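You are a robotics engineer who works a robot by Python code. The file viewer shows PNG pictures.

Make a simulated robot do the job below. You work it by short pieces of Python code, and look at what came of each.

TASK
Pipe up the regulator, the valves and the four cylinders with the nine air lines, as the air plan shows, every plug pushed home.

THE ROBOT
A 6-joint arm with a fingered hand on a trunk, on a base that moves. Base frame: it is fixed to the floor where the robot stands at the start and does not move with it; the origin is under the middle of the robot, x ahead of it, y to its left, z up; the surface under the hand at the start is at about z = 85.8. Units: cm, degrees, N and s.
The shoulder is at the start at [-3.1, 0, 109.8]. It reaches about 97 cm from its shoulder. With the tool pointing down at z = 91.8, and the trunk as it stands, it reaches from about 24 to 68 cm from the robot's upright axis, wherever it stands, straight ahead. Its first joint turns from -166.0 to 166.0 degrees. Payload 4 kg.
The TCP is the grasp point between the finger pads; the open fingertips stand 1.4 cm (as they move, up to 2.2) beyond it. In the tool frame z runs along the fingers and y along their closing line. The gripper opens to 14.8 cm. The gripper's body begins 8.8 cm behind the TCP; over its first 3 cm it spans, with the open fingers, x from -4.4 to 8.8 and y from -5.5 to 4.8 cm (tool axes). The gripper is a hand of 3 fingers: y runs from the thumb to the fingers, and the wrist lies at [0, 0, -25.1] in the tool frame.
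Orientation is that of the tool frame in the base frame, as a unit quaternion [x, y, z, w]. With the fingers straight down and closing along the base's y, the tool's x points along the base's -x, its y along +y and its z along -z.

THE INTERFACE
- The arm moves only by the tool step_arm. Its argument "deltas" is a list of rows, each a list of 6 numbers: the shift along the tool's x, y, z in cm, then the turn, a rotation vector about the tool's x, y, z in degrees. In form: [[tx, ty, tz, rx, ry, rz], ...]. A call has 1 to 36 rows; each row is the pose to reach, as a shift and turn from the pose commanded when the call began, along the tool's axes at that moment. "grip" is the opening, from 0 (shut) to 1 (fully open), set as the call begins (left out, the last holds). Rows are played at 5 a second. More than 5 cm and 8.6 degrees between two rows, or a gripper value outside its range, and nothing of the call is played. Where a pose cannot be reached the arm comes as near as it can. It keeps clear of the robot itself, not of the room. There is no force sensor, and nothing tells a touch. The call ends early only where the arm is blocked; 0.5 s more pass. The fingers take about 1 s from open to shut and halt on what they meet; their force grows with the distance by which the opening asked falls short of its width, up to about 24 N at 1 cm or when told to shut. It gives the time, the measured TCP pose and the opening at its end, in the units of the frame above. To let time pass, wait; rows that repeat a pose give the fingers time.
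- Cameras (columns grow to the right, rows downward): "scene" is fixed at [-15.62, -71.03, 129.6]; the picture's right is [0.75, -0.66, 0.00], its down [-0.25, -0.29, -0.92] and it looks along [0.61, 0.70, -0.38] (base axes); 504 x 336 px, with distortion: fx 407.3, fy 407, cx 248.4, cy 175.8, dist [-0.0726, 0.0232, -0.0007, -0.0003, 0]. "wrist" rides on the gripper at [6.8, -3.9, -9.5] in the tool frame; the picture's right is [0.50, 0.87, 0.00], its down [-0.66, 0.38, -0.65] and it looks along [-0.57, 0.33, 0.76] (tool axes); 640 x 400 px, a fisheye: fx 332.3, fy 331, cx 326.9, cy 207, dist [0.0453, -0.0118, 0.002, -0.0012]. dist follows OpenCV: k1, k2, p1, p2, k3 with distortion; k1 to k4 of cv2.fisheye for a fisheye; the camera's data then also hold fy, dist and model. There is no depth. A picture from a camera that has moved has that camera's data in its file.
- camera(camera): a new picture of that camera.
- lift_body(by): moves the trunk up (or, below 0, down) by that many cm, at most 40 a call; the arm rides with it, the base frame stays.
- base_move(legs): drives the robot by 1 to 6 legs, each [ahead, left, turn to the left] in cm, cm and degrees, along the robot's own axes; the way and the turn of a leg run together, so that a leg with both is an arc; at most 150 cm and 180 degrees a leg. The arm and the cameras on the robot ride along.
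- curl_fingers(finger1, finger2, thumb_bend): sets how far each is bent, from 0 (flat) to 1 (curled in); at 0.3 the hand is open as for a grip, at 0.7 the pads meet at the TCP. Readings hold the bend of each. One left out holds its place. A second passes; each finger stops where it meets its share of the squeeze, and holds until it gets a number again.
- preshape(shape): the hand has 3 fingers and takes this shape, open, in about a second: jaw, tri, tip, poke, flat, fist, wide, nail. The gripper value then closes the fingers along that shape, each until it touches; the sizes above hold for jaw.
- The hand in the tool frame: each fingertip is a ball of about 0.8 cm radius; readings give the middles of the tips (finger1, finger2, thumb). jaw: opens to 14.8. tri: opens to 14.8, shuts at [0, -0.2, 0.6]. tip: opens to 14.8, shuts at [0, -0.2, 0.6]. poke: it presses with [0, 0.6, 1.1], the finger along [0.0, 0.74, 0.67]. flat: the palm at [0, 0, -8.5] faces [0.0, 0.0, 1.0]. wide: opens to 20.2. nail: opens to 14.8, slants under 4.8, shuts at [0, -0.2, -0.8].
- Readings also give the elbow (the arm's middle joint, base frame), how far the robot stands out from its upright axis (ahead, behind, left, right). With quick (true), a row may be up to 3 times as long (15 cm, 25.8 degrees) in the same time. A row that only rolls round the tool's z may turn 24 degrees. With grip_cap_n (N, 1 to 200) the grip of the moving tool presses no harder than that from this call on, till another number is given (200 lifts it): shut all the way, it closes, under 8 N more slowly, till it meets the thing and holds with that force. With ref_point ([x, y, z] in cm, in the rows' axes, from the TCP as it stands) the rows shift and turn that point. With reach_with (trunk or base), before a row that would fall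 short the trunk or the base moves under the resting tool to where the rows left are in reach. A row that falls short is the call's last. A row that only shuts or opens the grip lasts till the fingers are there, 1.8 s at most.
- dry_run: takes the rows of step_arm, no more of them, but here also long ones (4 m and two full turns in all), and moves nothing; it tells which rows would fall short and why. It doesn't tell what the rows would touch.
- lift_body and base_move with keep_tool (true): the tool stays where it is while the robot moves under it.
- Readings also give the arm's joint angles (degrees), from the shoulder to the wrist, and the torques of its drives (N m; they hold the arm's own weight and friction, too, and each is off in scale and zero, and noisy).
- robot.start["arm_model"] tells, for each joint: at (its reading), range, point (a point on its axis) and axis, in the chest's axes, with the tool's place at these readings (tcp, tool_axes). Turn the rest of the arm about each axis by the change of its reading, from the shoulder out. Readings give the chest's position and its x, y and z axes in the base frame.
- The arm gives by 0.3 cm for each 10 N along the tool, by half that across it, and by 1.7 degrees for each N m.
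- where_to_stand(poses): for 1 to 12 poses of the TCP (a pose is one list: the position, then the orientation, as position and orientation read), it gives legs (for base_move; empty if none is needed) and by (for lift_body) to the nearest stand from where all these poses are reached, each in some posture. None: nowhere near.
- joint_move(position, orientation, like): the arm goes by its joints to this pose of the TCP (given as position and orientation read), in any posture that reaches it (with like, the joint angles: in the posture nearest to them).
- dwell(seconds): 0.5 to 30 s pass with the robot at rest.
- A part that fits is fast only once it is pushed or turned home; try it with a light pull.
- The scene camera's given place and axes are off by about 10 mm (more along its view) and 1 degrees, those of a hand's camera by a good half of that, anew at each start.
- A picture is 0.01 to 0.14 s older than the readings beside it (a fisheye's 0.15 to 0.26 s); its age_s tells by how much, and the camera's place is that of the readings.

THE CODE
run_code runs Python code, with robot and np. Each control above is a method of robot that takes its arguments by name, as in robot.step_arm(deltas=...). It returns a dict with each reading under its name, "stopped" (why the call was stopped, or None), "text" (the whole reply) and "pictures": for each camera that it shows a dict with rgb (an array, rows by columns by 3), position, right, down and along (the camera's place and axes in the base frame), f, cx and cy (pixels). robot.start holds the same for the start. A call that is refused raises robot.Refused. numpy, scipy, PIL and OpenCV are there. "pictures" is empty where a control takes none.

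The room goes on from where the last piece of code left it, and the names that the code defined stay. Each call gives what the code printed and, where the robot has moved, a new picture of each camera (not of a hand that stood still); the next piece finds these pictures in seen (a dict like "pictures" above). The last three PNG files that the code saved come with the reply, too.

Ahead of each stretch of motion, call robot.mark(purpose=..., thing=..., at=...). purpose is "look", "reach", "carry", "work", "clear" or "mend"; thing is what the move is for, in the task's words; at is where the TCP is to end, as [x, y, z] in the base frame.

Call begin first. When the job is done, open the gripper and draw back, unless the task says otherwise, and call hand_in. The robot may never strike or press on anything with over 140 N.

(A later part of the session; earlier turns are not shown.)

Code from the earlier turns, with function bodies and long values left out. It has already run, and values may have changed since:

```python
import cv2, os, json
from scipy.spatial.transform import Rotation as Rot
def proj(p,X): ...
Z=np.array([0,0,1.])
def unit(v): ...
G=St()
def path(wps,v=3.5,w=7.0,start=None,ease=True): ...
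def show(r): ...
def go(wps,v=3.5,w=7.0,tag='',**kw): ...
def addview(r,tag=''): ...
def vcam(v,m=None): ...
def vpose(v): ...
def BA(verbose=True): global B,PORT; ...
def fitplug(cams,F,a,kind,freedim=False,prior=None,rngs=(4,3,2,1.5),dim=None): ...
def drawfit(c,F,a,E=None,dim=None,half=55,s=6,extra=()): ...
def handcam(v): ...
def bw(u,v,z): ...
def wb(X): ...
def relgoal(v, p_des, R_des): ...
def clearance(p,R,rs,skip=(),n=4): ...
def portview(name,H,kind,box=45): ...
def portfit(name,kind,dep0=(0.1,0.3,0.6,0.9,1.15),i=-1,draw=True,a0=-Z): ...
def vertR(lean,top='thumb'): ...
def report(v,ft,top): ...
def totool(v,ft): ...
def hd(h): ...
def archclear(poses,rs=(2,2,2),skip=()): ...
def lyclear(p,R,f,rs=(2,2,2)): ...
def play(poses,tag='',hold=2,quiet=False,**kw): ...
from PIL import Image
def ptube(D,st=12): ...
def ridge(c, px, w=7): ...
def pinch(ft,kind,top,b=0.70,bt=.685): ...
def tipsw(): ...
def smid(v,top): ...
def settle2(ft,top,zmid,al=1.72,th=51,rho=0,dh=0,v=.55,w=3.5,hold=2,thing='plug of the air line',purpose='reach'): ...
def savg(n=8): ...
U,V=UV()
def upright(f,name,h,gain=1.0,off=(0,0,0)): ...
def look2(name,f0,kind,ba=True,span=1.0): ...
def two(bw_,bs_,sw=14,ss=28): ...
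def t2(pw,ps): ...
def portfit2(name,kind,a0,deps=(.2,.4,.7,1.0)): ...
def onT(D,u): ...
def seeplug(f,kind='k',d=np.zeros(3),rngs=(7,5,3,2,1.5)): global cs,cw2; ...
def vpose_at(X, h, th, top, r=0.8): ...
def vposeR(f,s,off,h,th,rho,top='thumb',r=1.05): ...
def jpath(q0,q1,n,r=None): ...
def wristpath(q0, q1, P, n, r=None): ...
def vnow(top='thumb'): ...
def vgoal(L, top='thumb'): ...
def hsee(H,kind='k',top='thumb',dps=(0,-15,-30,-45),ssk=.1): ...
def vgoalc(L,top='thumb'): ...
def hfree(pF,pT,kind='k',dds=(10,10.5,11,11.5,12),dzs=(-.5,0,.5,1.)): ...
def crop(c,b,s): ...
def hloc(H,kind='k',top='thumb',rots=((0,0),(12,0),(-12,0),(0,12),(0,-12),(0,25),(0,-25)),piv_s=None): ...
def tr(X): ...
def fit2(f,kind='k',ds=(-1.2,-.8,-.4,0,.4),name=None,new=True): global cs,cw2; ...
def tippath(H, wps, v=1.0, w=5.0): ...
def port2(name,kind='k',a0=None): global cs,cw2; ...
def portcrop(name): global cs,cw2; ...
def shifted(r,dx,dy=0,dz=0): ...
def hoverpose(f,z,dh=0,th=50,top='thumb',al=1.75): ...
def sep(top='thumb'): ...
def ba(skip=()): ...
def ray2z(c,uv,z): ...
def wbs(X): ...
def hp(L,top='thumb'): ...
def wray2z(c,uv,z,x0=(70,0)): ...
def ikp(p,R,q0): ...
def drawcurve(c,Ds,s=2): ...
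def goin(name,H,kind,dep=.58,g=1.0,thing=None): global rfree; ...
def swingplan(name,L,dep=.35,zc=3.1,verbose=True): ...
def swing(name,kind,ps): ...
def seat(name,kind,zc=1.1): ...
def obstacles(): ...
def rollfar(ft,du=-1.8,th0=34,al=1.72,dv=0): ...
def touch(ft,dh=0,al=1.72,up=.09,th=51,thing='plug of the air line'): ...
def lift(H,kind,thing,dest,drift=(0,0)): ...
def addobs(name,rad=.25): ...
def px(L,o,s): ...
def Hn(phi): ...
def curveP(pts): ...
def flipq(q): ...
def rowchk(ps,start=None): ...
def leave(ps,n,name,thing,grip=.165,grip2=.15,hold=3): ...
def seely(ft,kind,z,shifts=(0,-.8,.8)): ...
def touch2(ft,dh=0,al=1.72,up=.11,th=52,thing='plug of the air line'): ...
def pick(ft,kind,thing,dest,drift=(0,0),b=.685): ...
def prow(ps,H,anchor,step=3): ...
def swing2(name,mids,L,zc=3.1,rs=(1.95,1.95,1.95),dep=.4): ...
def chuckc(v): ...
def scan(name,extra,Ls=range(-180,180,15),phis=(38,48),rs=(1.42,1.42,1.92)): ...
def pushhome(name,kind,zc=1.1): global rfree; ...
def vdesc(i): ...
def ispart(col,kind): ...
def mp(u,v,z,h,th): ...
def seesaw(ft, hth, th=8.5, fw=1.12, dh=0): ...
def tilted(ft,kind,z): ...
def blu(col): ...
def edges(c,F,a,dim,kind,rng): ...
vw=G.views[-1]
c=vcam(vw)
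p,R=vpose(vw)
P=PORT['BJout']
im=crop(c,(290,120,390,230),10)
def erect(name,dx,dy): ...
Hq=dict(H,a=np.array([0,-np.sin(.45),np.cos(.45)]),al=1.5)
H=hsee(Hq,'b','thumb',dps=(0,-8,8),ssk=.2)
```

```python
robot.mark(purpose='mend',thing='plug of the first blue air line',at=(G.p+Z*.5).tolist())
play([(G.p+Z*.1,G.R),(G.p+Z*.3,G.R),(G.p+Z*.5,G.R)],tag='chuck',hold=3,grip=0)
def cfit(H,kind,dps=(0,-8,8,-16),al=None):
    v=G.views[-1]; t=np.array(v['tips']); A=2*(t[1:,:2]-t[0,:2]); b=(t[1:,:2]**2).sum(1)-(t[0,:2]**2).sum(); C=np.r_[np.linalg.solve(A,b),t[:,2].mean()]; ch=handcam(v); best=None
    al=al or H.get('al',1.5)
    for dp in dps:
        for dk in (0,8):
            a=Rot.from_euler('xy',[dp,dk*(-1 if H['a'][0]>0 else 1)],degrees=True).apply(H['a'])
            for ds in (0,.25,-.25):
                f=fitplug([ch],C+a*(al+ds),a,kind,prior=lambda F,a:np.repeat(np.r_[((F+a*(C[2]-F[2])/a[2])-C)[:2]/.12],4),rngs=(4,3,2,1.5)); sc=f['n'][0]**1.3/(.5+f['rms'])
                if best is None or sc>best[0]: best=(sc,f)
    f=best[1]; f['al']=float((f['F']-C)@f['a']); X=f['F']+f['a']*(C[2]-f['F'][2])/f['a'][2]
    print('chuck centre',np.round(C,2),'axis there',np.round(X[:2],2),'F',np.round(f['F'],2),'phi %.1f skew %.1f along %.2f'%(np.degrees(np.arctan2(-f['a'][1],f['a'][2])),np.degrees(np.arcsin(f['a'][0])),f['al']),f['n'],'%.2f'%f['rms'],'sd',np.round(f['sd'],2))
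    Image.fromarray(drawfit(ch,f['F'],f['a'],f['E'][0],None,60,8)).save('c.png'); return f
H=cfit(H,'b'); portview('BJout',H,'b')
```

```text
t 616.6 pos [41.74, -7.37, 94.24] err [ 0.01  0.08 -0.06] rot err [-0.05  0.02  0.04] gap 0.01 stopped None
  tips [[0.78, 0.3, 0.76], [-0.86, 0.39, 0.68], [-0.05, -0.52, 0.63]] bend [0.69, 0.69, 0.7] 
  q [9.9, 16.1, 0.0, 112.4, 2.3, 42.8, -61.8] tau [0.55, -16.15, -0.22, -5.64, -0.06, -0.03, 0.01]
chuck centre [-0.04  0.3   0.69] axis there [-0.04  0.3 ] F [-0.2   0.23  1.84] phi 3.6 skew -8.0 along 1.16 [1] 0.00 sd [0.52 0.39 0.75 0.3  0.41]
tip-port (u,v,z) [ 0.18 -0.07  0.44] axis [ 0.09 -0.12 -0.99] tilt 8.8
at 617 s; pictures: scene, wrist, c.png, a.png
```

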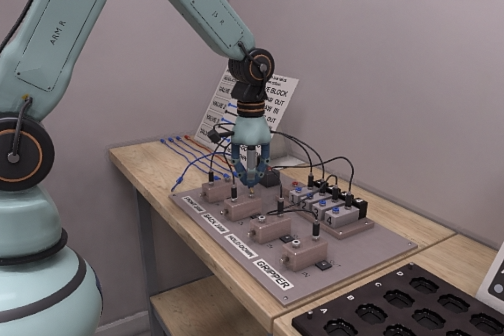

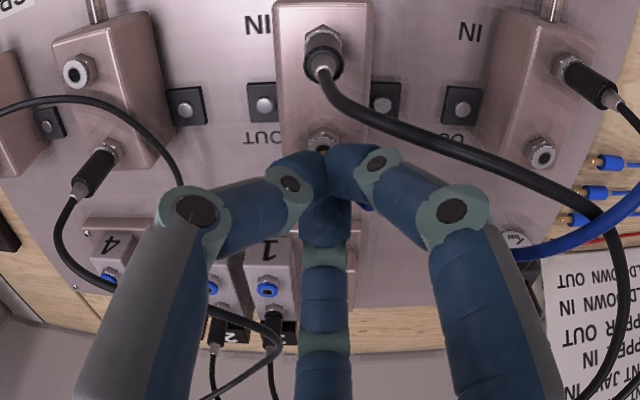

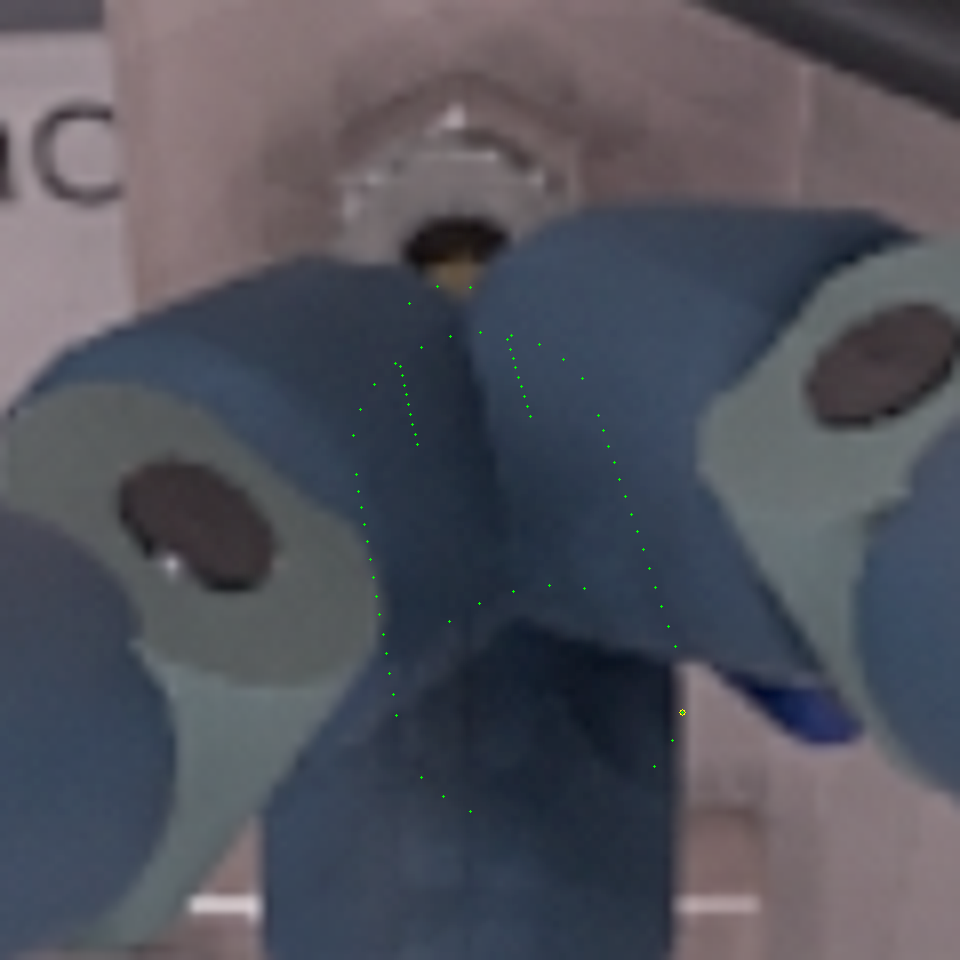

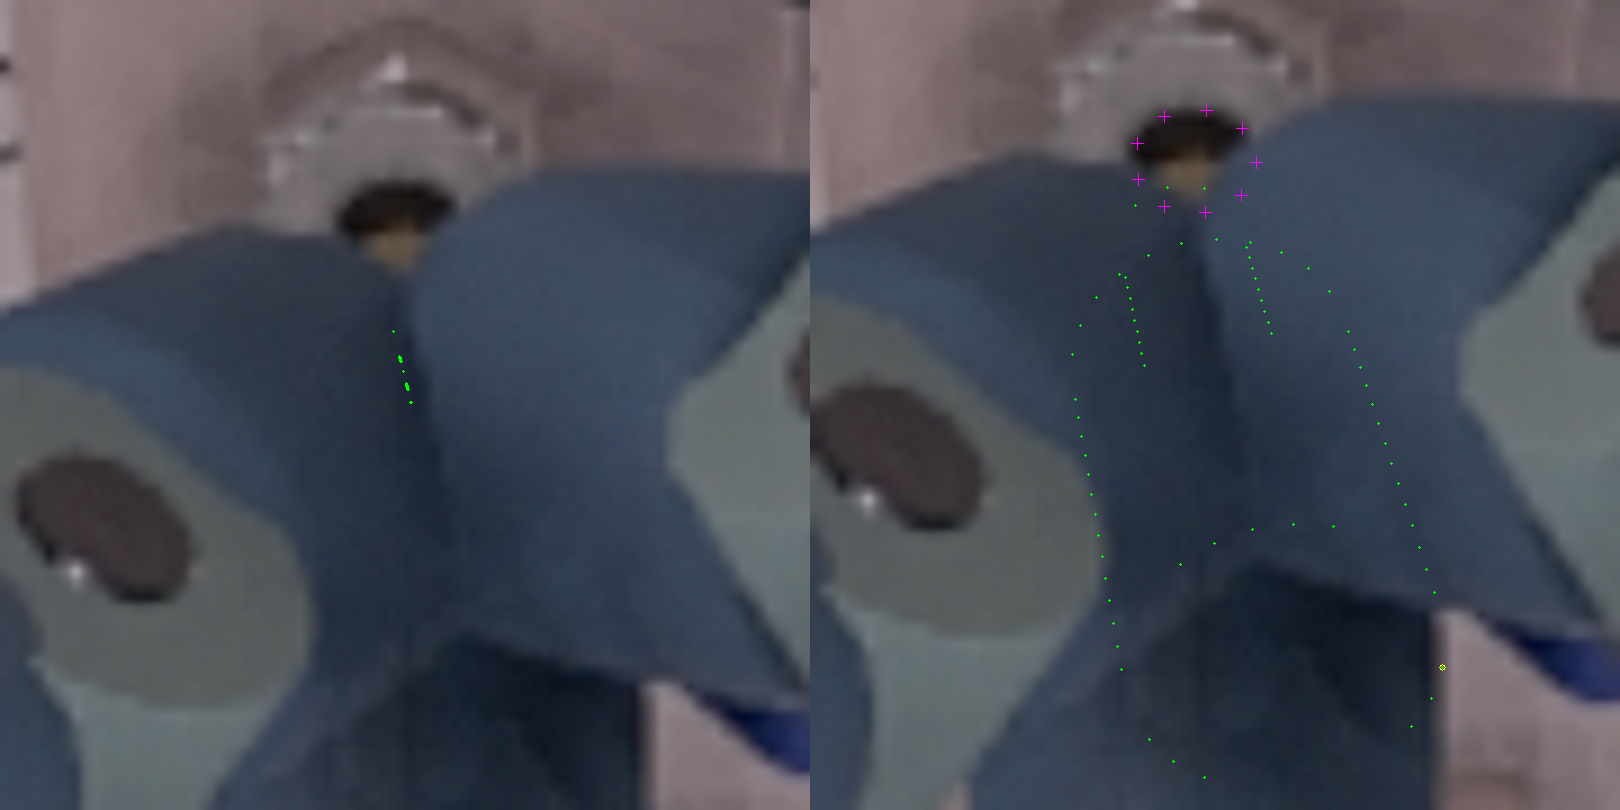

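```python
cs=savg(12)
Image.fromarray(crop(cs,(220,150,285,215),15)).save('s.png')
Image.fromarray(crop(G.views[-1]['w'],(260,110,620,330),4)).save('w.png')
```

```text
at 617 s; pictures: s.png, w.png
```

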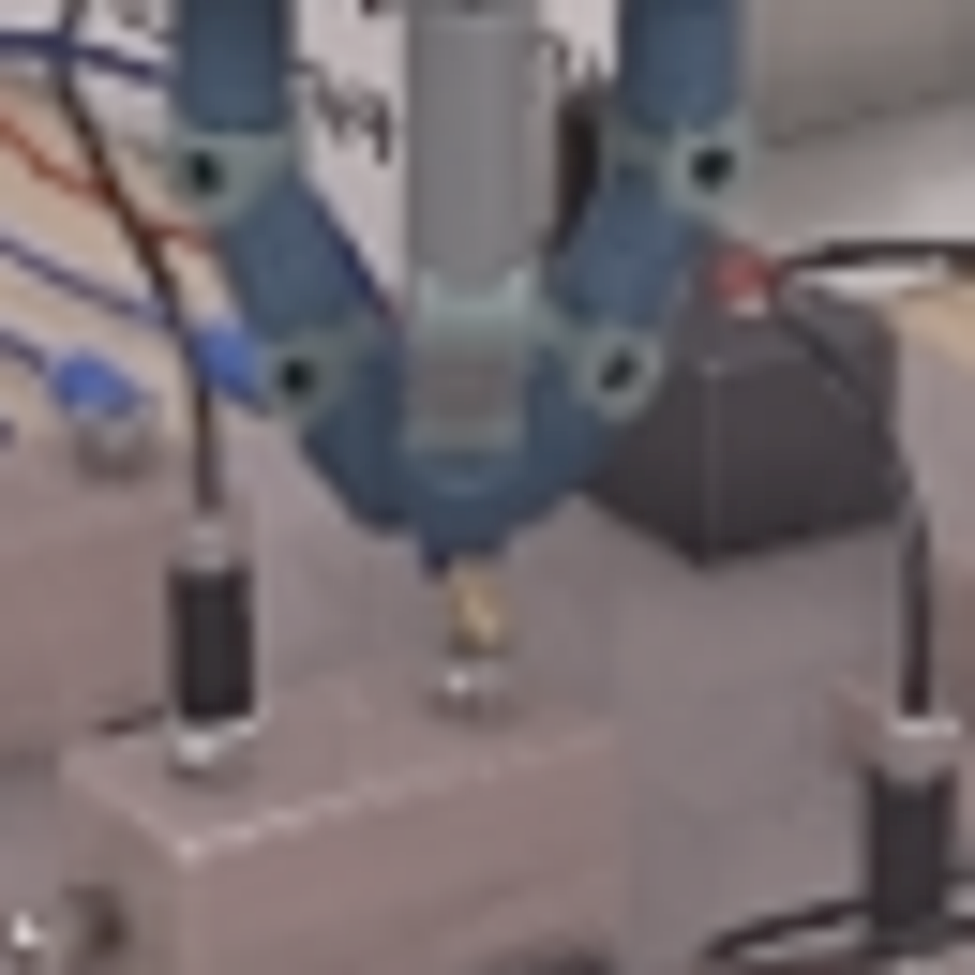

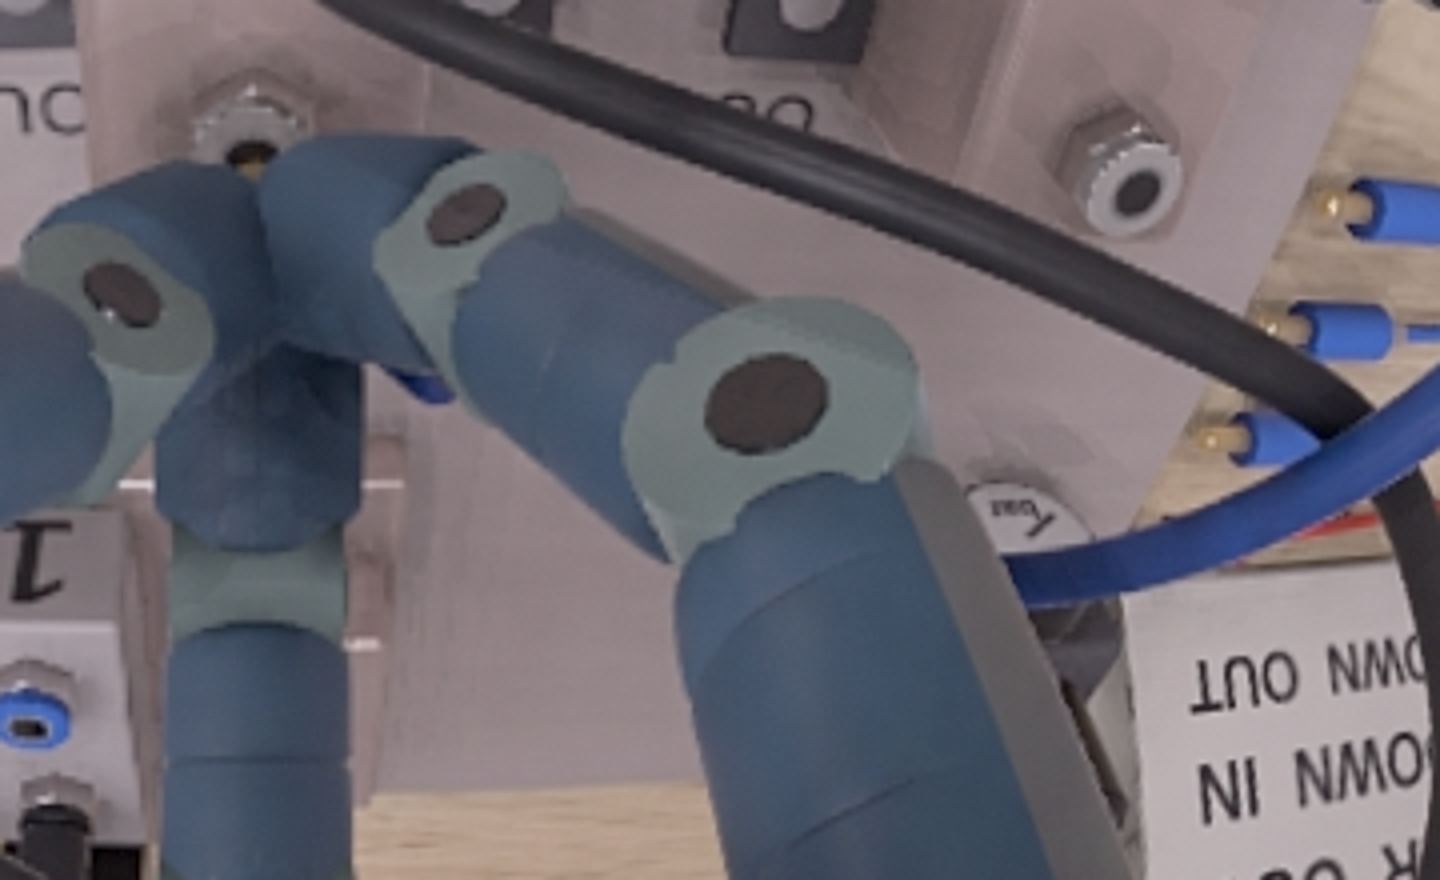

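```python
r=robot.curl_fingers(finger1=.635,finger2=.635,thumb_bend=.64); G.r=r; show(r); addview(r,'open')
vw=G.views[-1]; p,R=vpose(vw)
a0=R.apply(unit([-.1,-.62,.78])); fp=portfit('BJout','b',dep0=(0,.12,.25),a0=a0); portcrop('BJout')
```

```text
t 617.9 pos [41.74, -7.37, 94.23] err [ 0.01  0.08 -0.07] rot err [-0.05  0.02  0.04] gap 1.91 stopped None
  tips [[1.79, 1.04, 0.61], [-1.79, 1.07, 0.62], [0.05, -1.87, 0.64]] bend [0.63, 0.63, 0.65] 
  q [9.9, 16.1, 0.0, 112.4, 2.3, 42.8, -61.8] tau [0.59, -16.16, 0.03, -5.58, -0.02, -0.08, 0.0]
gap 0.88 axis [-0.16 -0.64 -0.75] tilt 41.3 at port [ 0.23 -0.12] [39] rms 1.38 sd [0.04 0.01 0.06 0.02 0.01] | tool F [-0.29  0.7   2.8 ] [-0.18 -0.64  0.75]
at 618 s; pictures: scene, wrist, a.png, b.png
```

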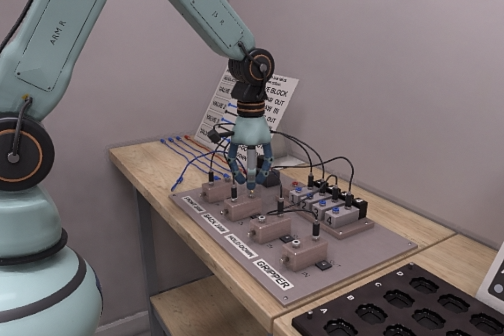

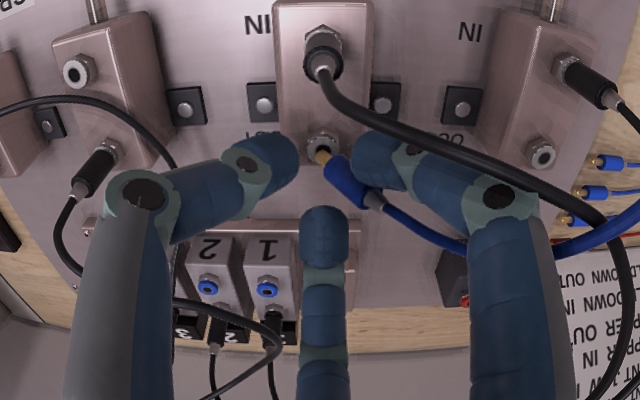

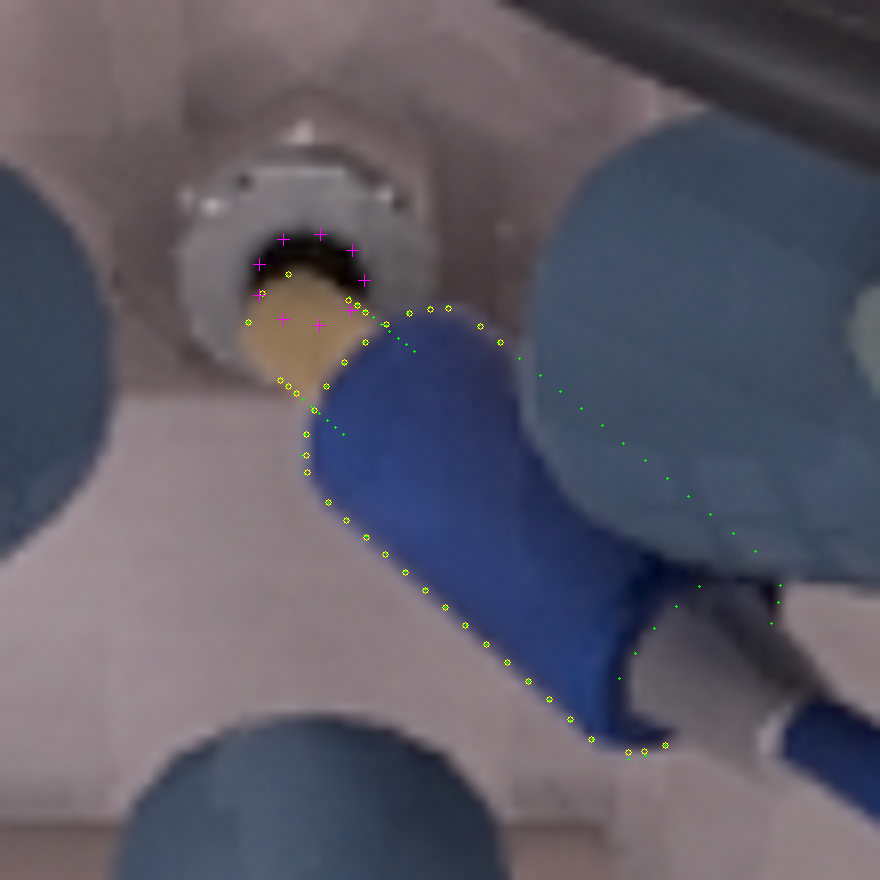

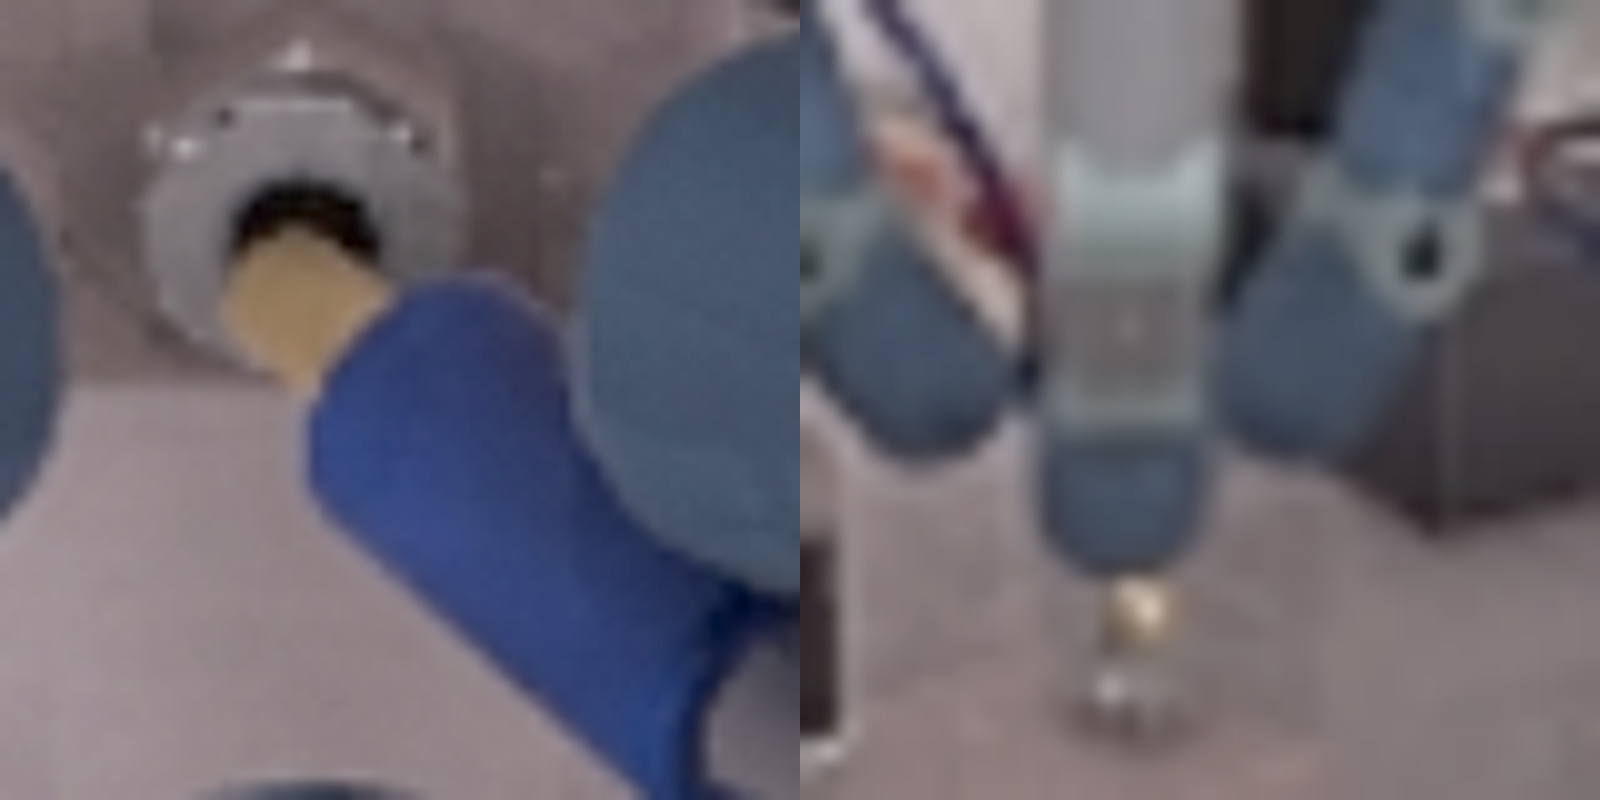

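```python
cs=savg(16); P=PORT['BJout']; uv=proj(cs,P); x0,y0=int(uv[0])-10,int(uv[1])-14
im=crop(cs,(x0,y0,x0+20,y0+20),40)
def dot(im,X,colr,c=cs,o=(x0,y0),s=40):
    q=(proj(c,X)+.5-o)*s; cv2.drawMarker(im,(int(q[0]),int(q[1])),colr,cv2.MARKER_CROSS,14,1)
for x in np.linspace(0,6.28,12): dot(im,P+.62*(U*np.cos(x)+V*np.sin(x)),(255,0,255))
c=vcam(G.views[-1]); ff_=fitplug([c],fp['F'],fp['a'],'b',rngs=(3,2,1.5))
print(wb(ff_['F']+ff_['a']*1.2-P),wb(ff_['a']),ff_['n'],ff_['rms'],ff_['sd'])
T=ff_['F']+ff_['a']*1.2; d=unit(T-c['position'])
for s in (-.6,-.3,0,.3,.6): dot(im,T+d*s,(0,255,0) if s else (255,255,0))
Image.fromarray(im).save('s.png'); print(wb(d))
Image.fromarray(drawfit(c,ff_['F'],ff_['a'],ff_['E'][0],None,55,8)).save('a.png')
```

```text
[ 0.31 -0.15 -0.11] [ 0.   -0.55 -0.83] [37] 0.24249368528807297 [0.05 0.01 0.08 0.01 0.02]
[ 0.53 -0.02 -0.85]
at 618 s; pictures: s.png, a.png
```

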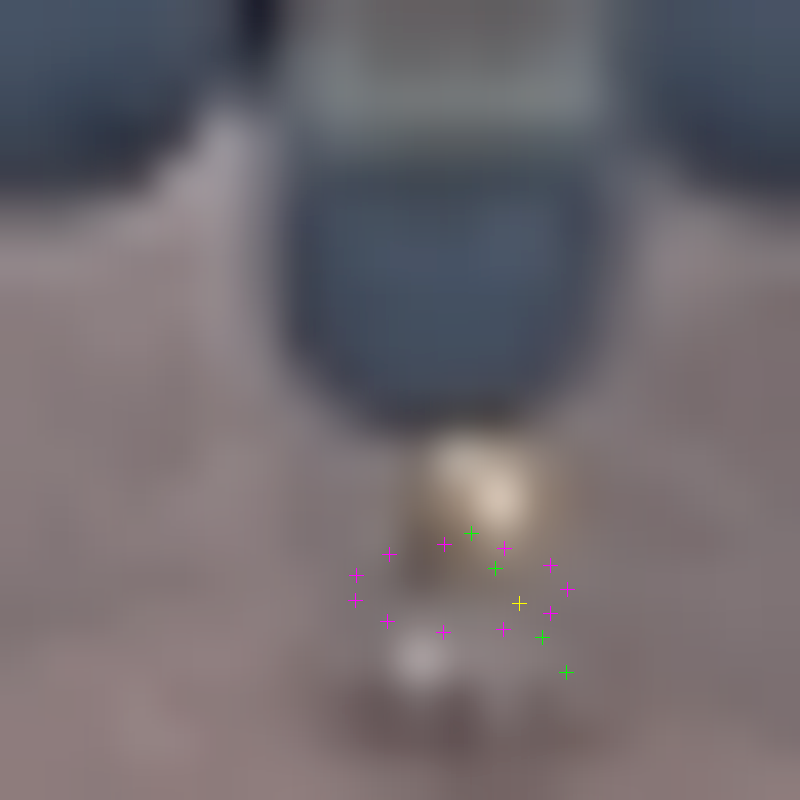

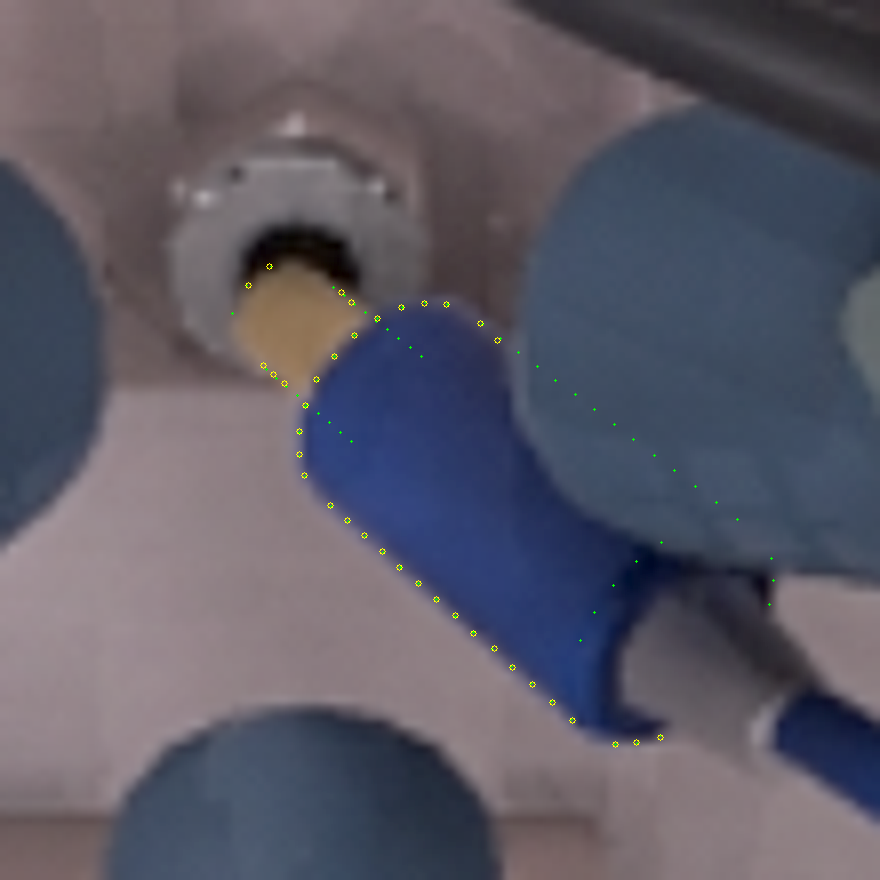

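```python
T=ff_['F']+ff_['a']*1.2-d*.45
fh=fitplug([c],T-ff_['a']*1.2,ff_['a'],'b',prior=lambda F,a:np.repeat((F+a*1.2-T)@d/.05,8),rngs=(3,2,1.5)); print(wb(fh['F']+fh['a']*1.2-P),wb(fh['a']),fh['rms'])
vw=G.views[-1]; p0,R0=vpose(vw)
for Lq in (-110,-102,-95):
    R1=vertR(hd(Lq)); p1=fh['F']-fh['a']*1.4-R1.apply([0,.08,.6]); ps=path([(p1,R1)],v=.5,w=4,start=(p0,R0))
    print(Lq,wb(p1-p0),R1.inv().apply(fh['a']),[lyclear(p,R,fh,(2.05,2.05,1.9))[0] for p,R in ps],clearance(p1,R1,(2.05,2.05,1.9),skip=('c_BJout',),n=2),archclear([(p1,R1)])[:2])
```

```text
[ 0.11 -0.1   0.29] [ 0.06 -0.52 -0.85] 0.43169789733819214
-110 [ 0.15  1.21 -0.37] [-0.23 -0.47  0.85] [-0.21, -0.02, 0.22, 0.27] [(2.34, 'th.2', 'P_BJin'), (2.73, 'th.2', 'BJ')] [(-1.0, 'f1.0', 'K1', 0), (2.1, 'th.0', 'K3', 0)]
-102 [ 0.16  1.2  -0.37] [-0.16 -0.5   0.85] [-0.22, -0.09, 0.04, 0.18, 0.32, 0.24] [(2.29, 'f1.2', 'P_BJin'), (2.73, 'th.2', 'BJ')] [(-1.3, 'f1.0', 'K1', 0), (1.7, 'th.0', 'K3', 0)]
-95 [ 0.17  1.2  -0.37] [-0.1  -0.52  0.85] [-0.23, -0.12, -0.01, 0.09, 0.19, 0.29, 0.3, 0.22] [(2.01, 'f1.2', 'P_BJin'), (2.73, 'th.2', 'BJ')] [(-1.1, 'f1.0', 'K1', 0), (1.5, 'th.0', 'K3', 0)]
at 618 s; pictures: none, as the robot has not moved
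```

```python
L=-105; R1=vertR(hd(L)); p1=fh['F']-fh['a']*1.4-R1.apply([0,.08,.6])
robot.mark(purpose='mend',thing='plug of the first blue air line',at=p1.tolist())
go([relgoal(vw,p1,R1)],v=.45,w=4,tag='around',hold=3)
vw=G.views[-1]; c=vcam(vw); p,R=vpose(vw); best=None
for dl in ([0,0,0],[.2,0,0],[-.2,0,0],[0,.2,0],[0,-.2,0],[0,0,-.3]):
    q=fitplug([c],fh['F']+bw(*dl),fh['a'],'b',prior=lambda F,a:np.repeat(((F+a*1.2)[2]-T[2])/.12,4),rngs=(5,3,2,1.5)); sc=q['n'][0]**1.3/(.5+q['rms'])
    if best is None or sc>best[0]: best=(sc,q)
q=best[1]; Ht=totool(vw,q); X=Ht['F']+Ht['a']*(.6-Ht['F'][2])/Ht['a'][2]
print(wb(q['F']+q['a']*1.2-P),wb(q['a']),report(vw,Ht,'thumb'),'axis at tips',X)
Image.fromarray(drawfit(c,q['F'],q['a'],q['E'][0],None,60,8)).save('a.png'); portcrop('BJout')
```

```text
t 619.7 pos [42.07, -6.46, 93.7] err [-0.01 -0.17 -0.23] rot err [-0.17  0.2  -0.07] gap 1.97 stopped None
  tips [[1.76, 1.1, 0.66], [-1.86, 1.09, 0.66], [0.05, -1.87, 0.64]] bend [0.63, 0.63, 0.64] 
  q [8.3, 16.8, 0.0, 112.2, 1.8, 42.5, -75.1] tau [0.64, -16.41, -0.29, -5.51, -0.05, -0.04, 0.06]
[ 0.09 -0.1  -0.04] [ 0.13 -0.59 -0.8 ] phi 33.9 skew -16.2 | along -2.01 up -0.47 side 0.53 n [44] rms 0.81 axis at tips [0.46 0.57 0.6 ]
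at 620 s; pictures: scene, wrist, a.png, b.png
```

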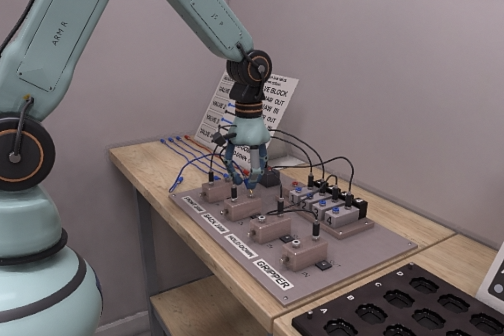

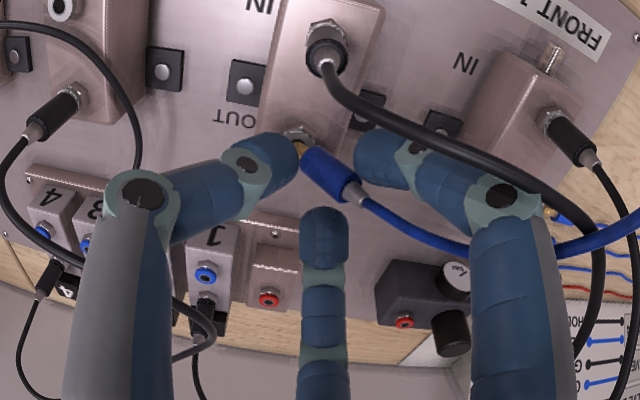

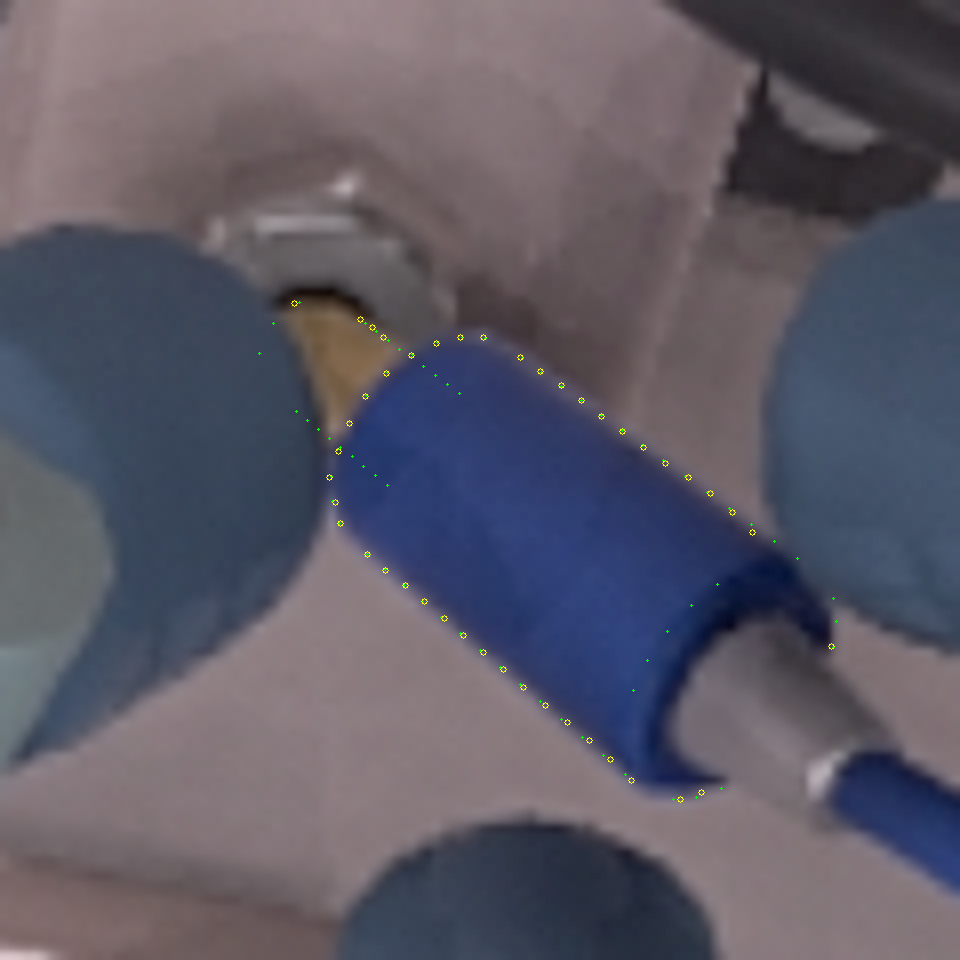

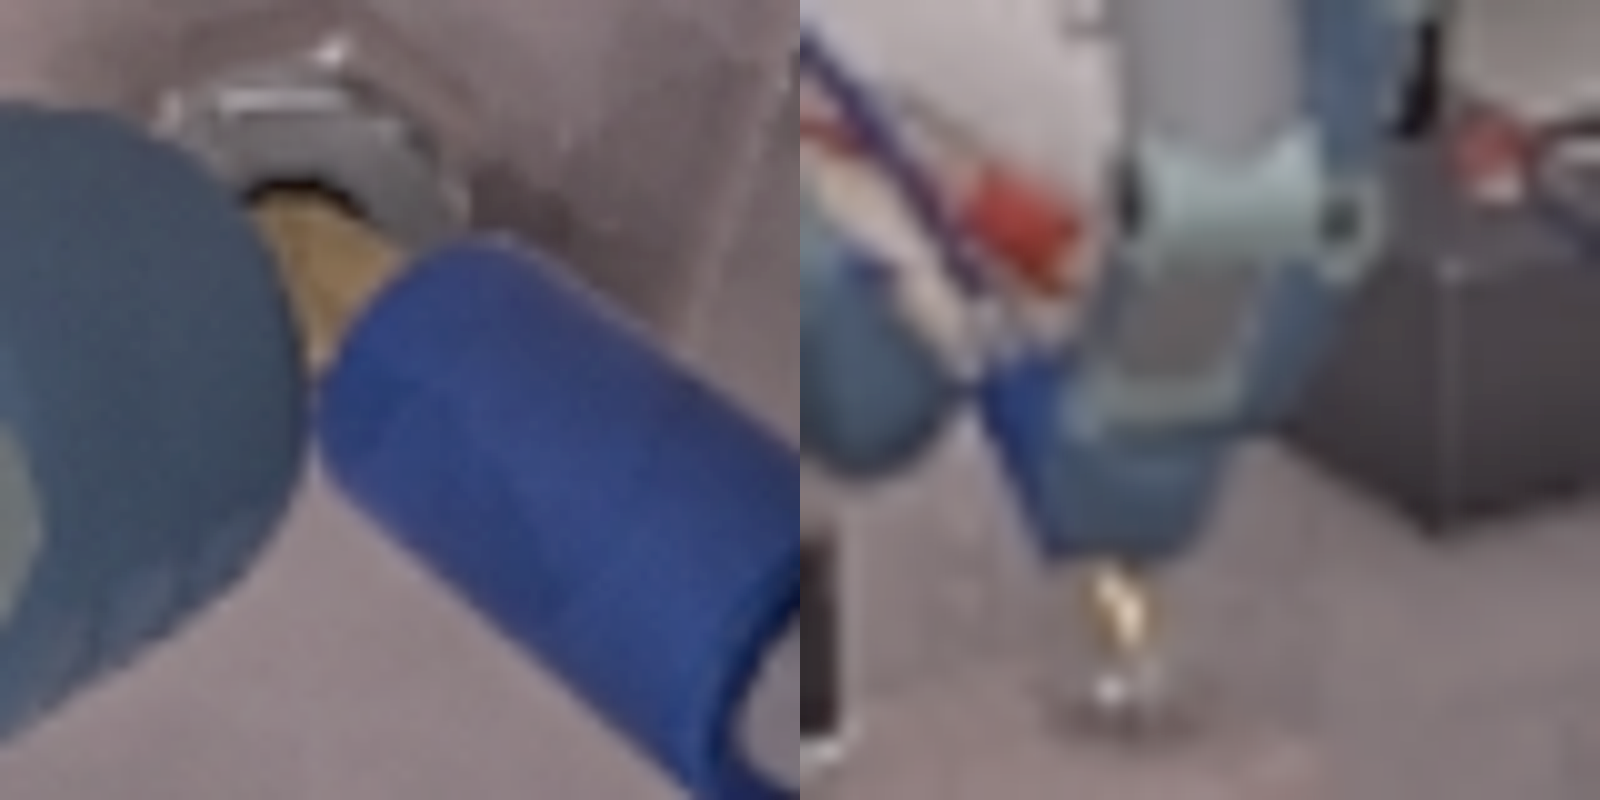

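```python
play([(G.p+G.R.apply([.07,.12,.12]),G.R),(G.p+G.R.apply([.15,.28,.27]),G.R)],tag='around',hold=1,quiet=True)
r=robot.curl_fingers(finger1=.684,finger2=.684,thumb_bend=.682); G.r=r; show(r); addview(r,'three')
vw=G.views[-1]; Hq=dict(H,a=unit([-.1,-.5,.86]),al=1.7); H=hsee(Hq,'b','thumb',dps=(0,-10,-20),ssk=.2); portview('BJout',H,'b'); portcrop('BJout')
```

```text
t 621.7 pos [42.1, -5.97, 93.69] err [0.04 0.01 0.03] rot err [-0.17  0.2  -0.07] gap 0.61 stopped None
  tips [[1.13, 0.6, 0.59], [-1.07, 0.55, 0.62], [-0.04, -1.17, 0.67]] bend [0.68, 0.68, 0.68] 
  q [7.8, 16.9, 0.0, 112.3, 1.8, 42.2, -74.5] tau [0.42, -16.42, -0.29, -5.56, -0.1, -0.04, 0.02]
in hand F [-0.08 -0.06  2.19] a [-0.1  -0.5   0.86] phi 30.2 skew -5.7 | along -1.69 up 0.25 side 0.06 n [0] rms 0.00
in hand F [-0.09  0.23  2.28] a [-0.1  -0.34  0.93] phi 20.2 skew -5.9 | along -1.69 up 0.25 side 0.06 n [0] rms 0.00
in hand F [-0.09  0.52  2.31] a [-0.11 -0.18  0.98] phi 10.2 skew -6.1 | along -1.69 up 0.25 side 0.05 n [0] rms 0.00
BEST phi 30.2 skew -5.7 | along -1.69 up 0.25 side 0.06 n [0] rms 0.00 world F [42.6   1.06 91.46] [-0.03 -0.51 -0.86] r [1.28 1.2  1.17]
tip-port (u,v,z) [-0.05  0.79 -0.37] axis [-0.03 -0.51 -0.86] tilt 30.8
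at 622 s; pictures: scene, wrist, a.png, b.png
```

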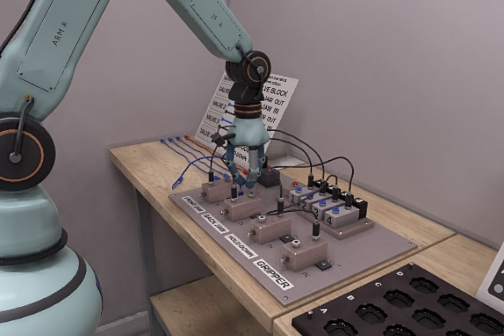

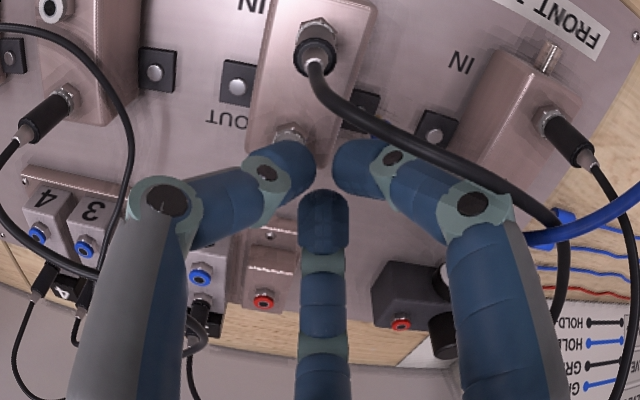

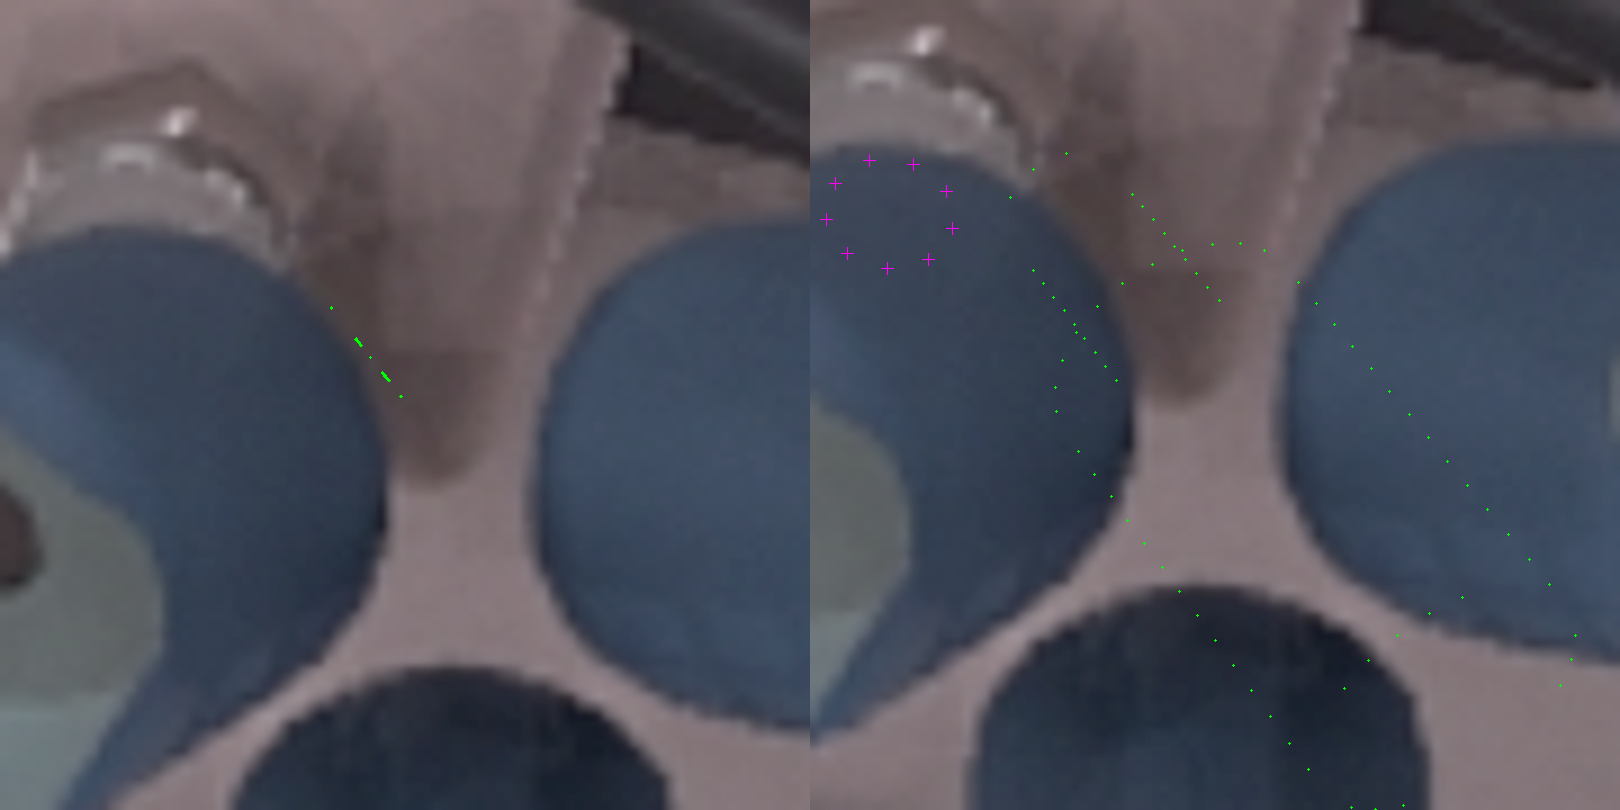

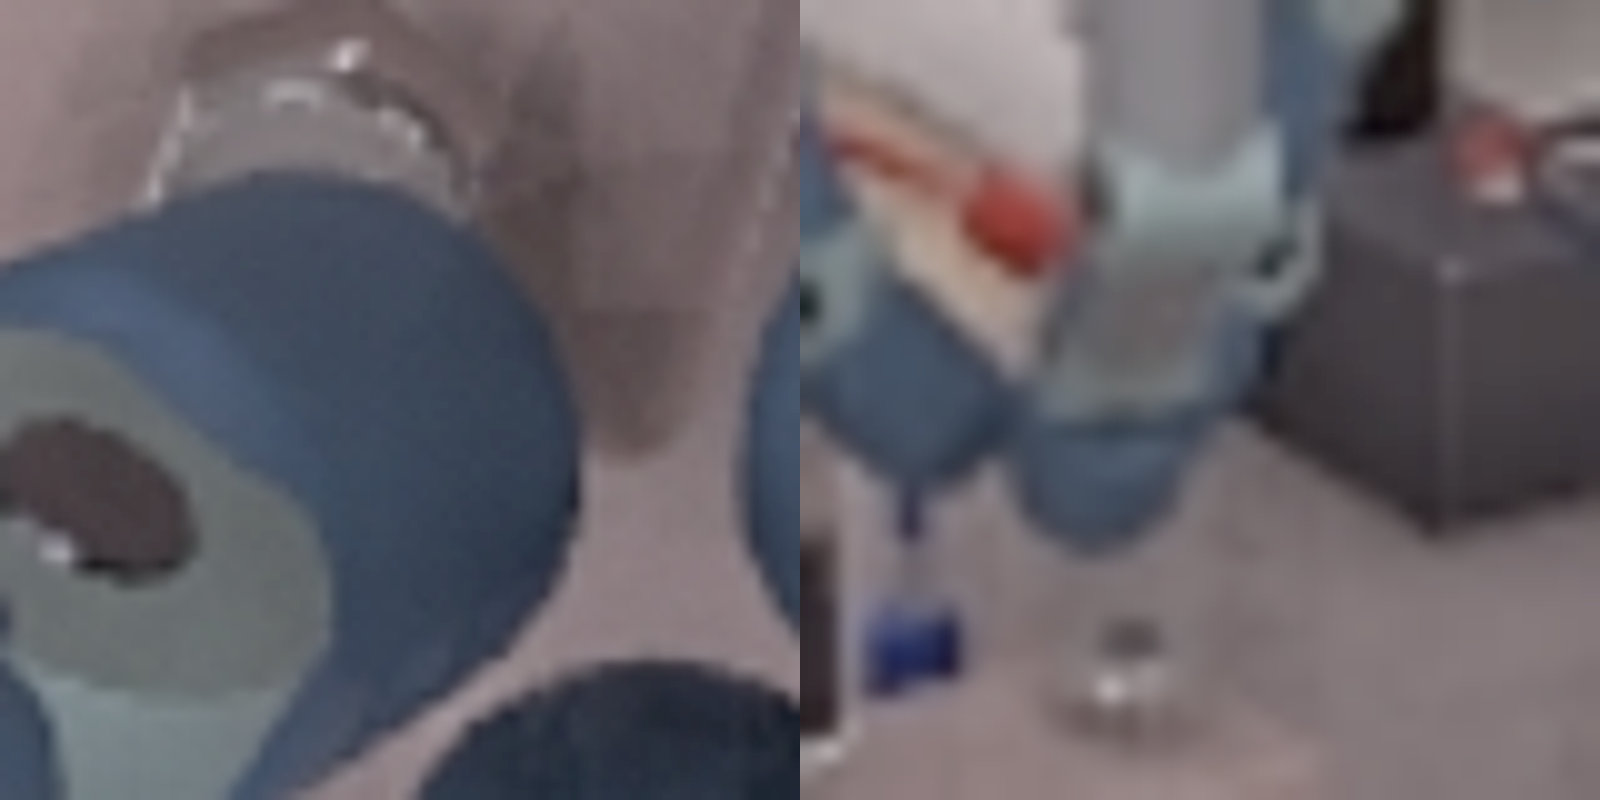

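```python
cs=savg(16)
Image.fromarray(crop(cs,(160,115,290,225),9)).save('s.png')
Image.fromarray(crop(G.views[-1]['w'],(0,0,640,400),2)).save('w.png')
```

```text
at 622 s; pictures: s.png, w.png
```

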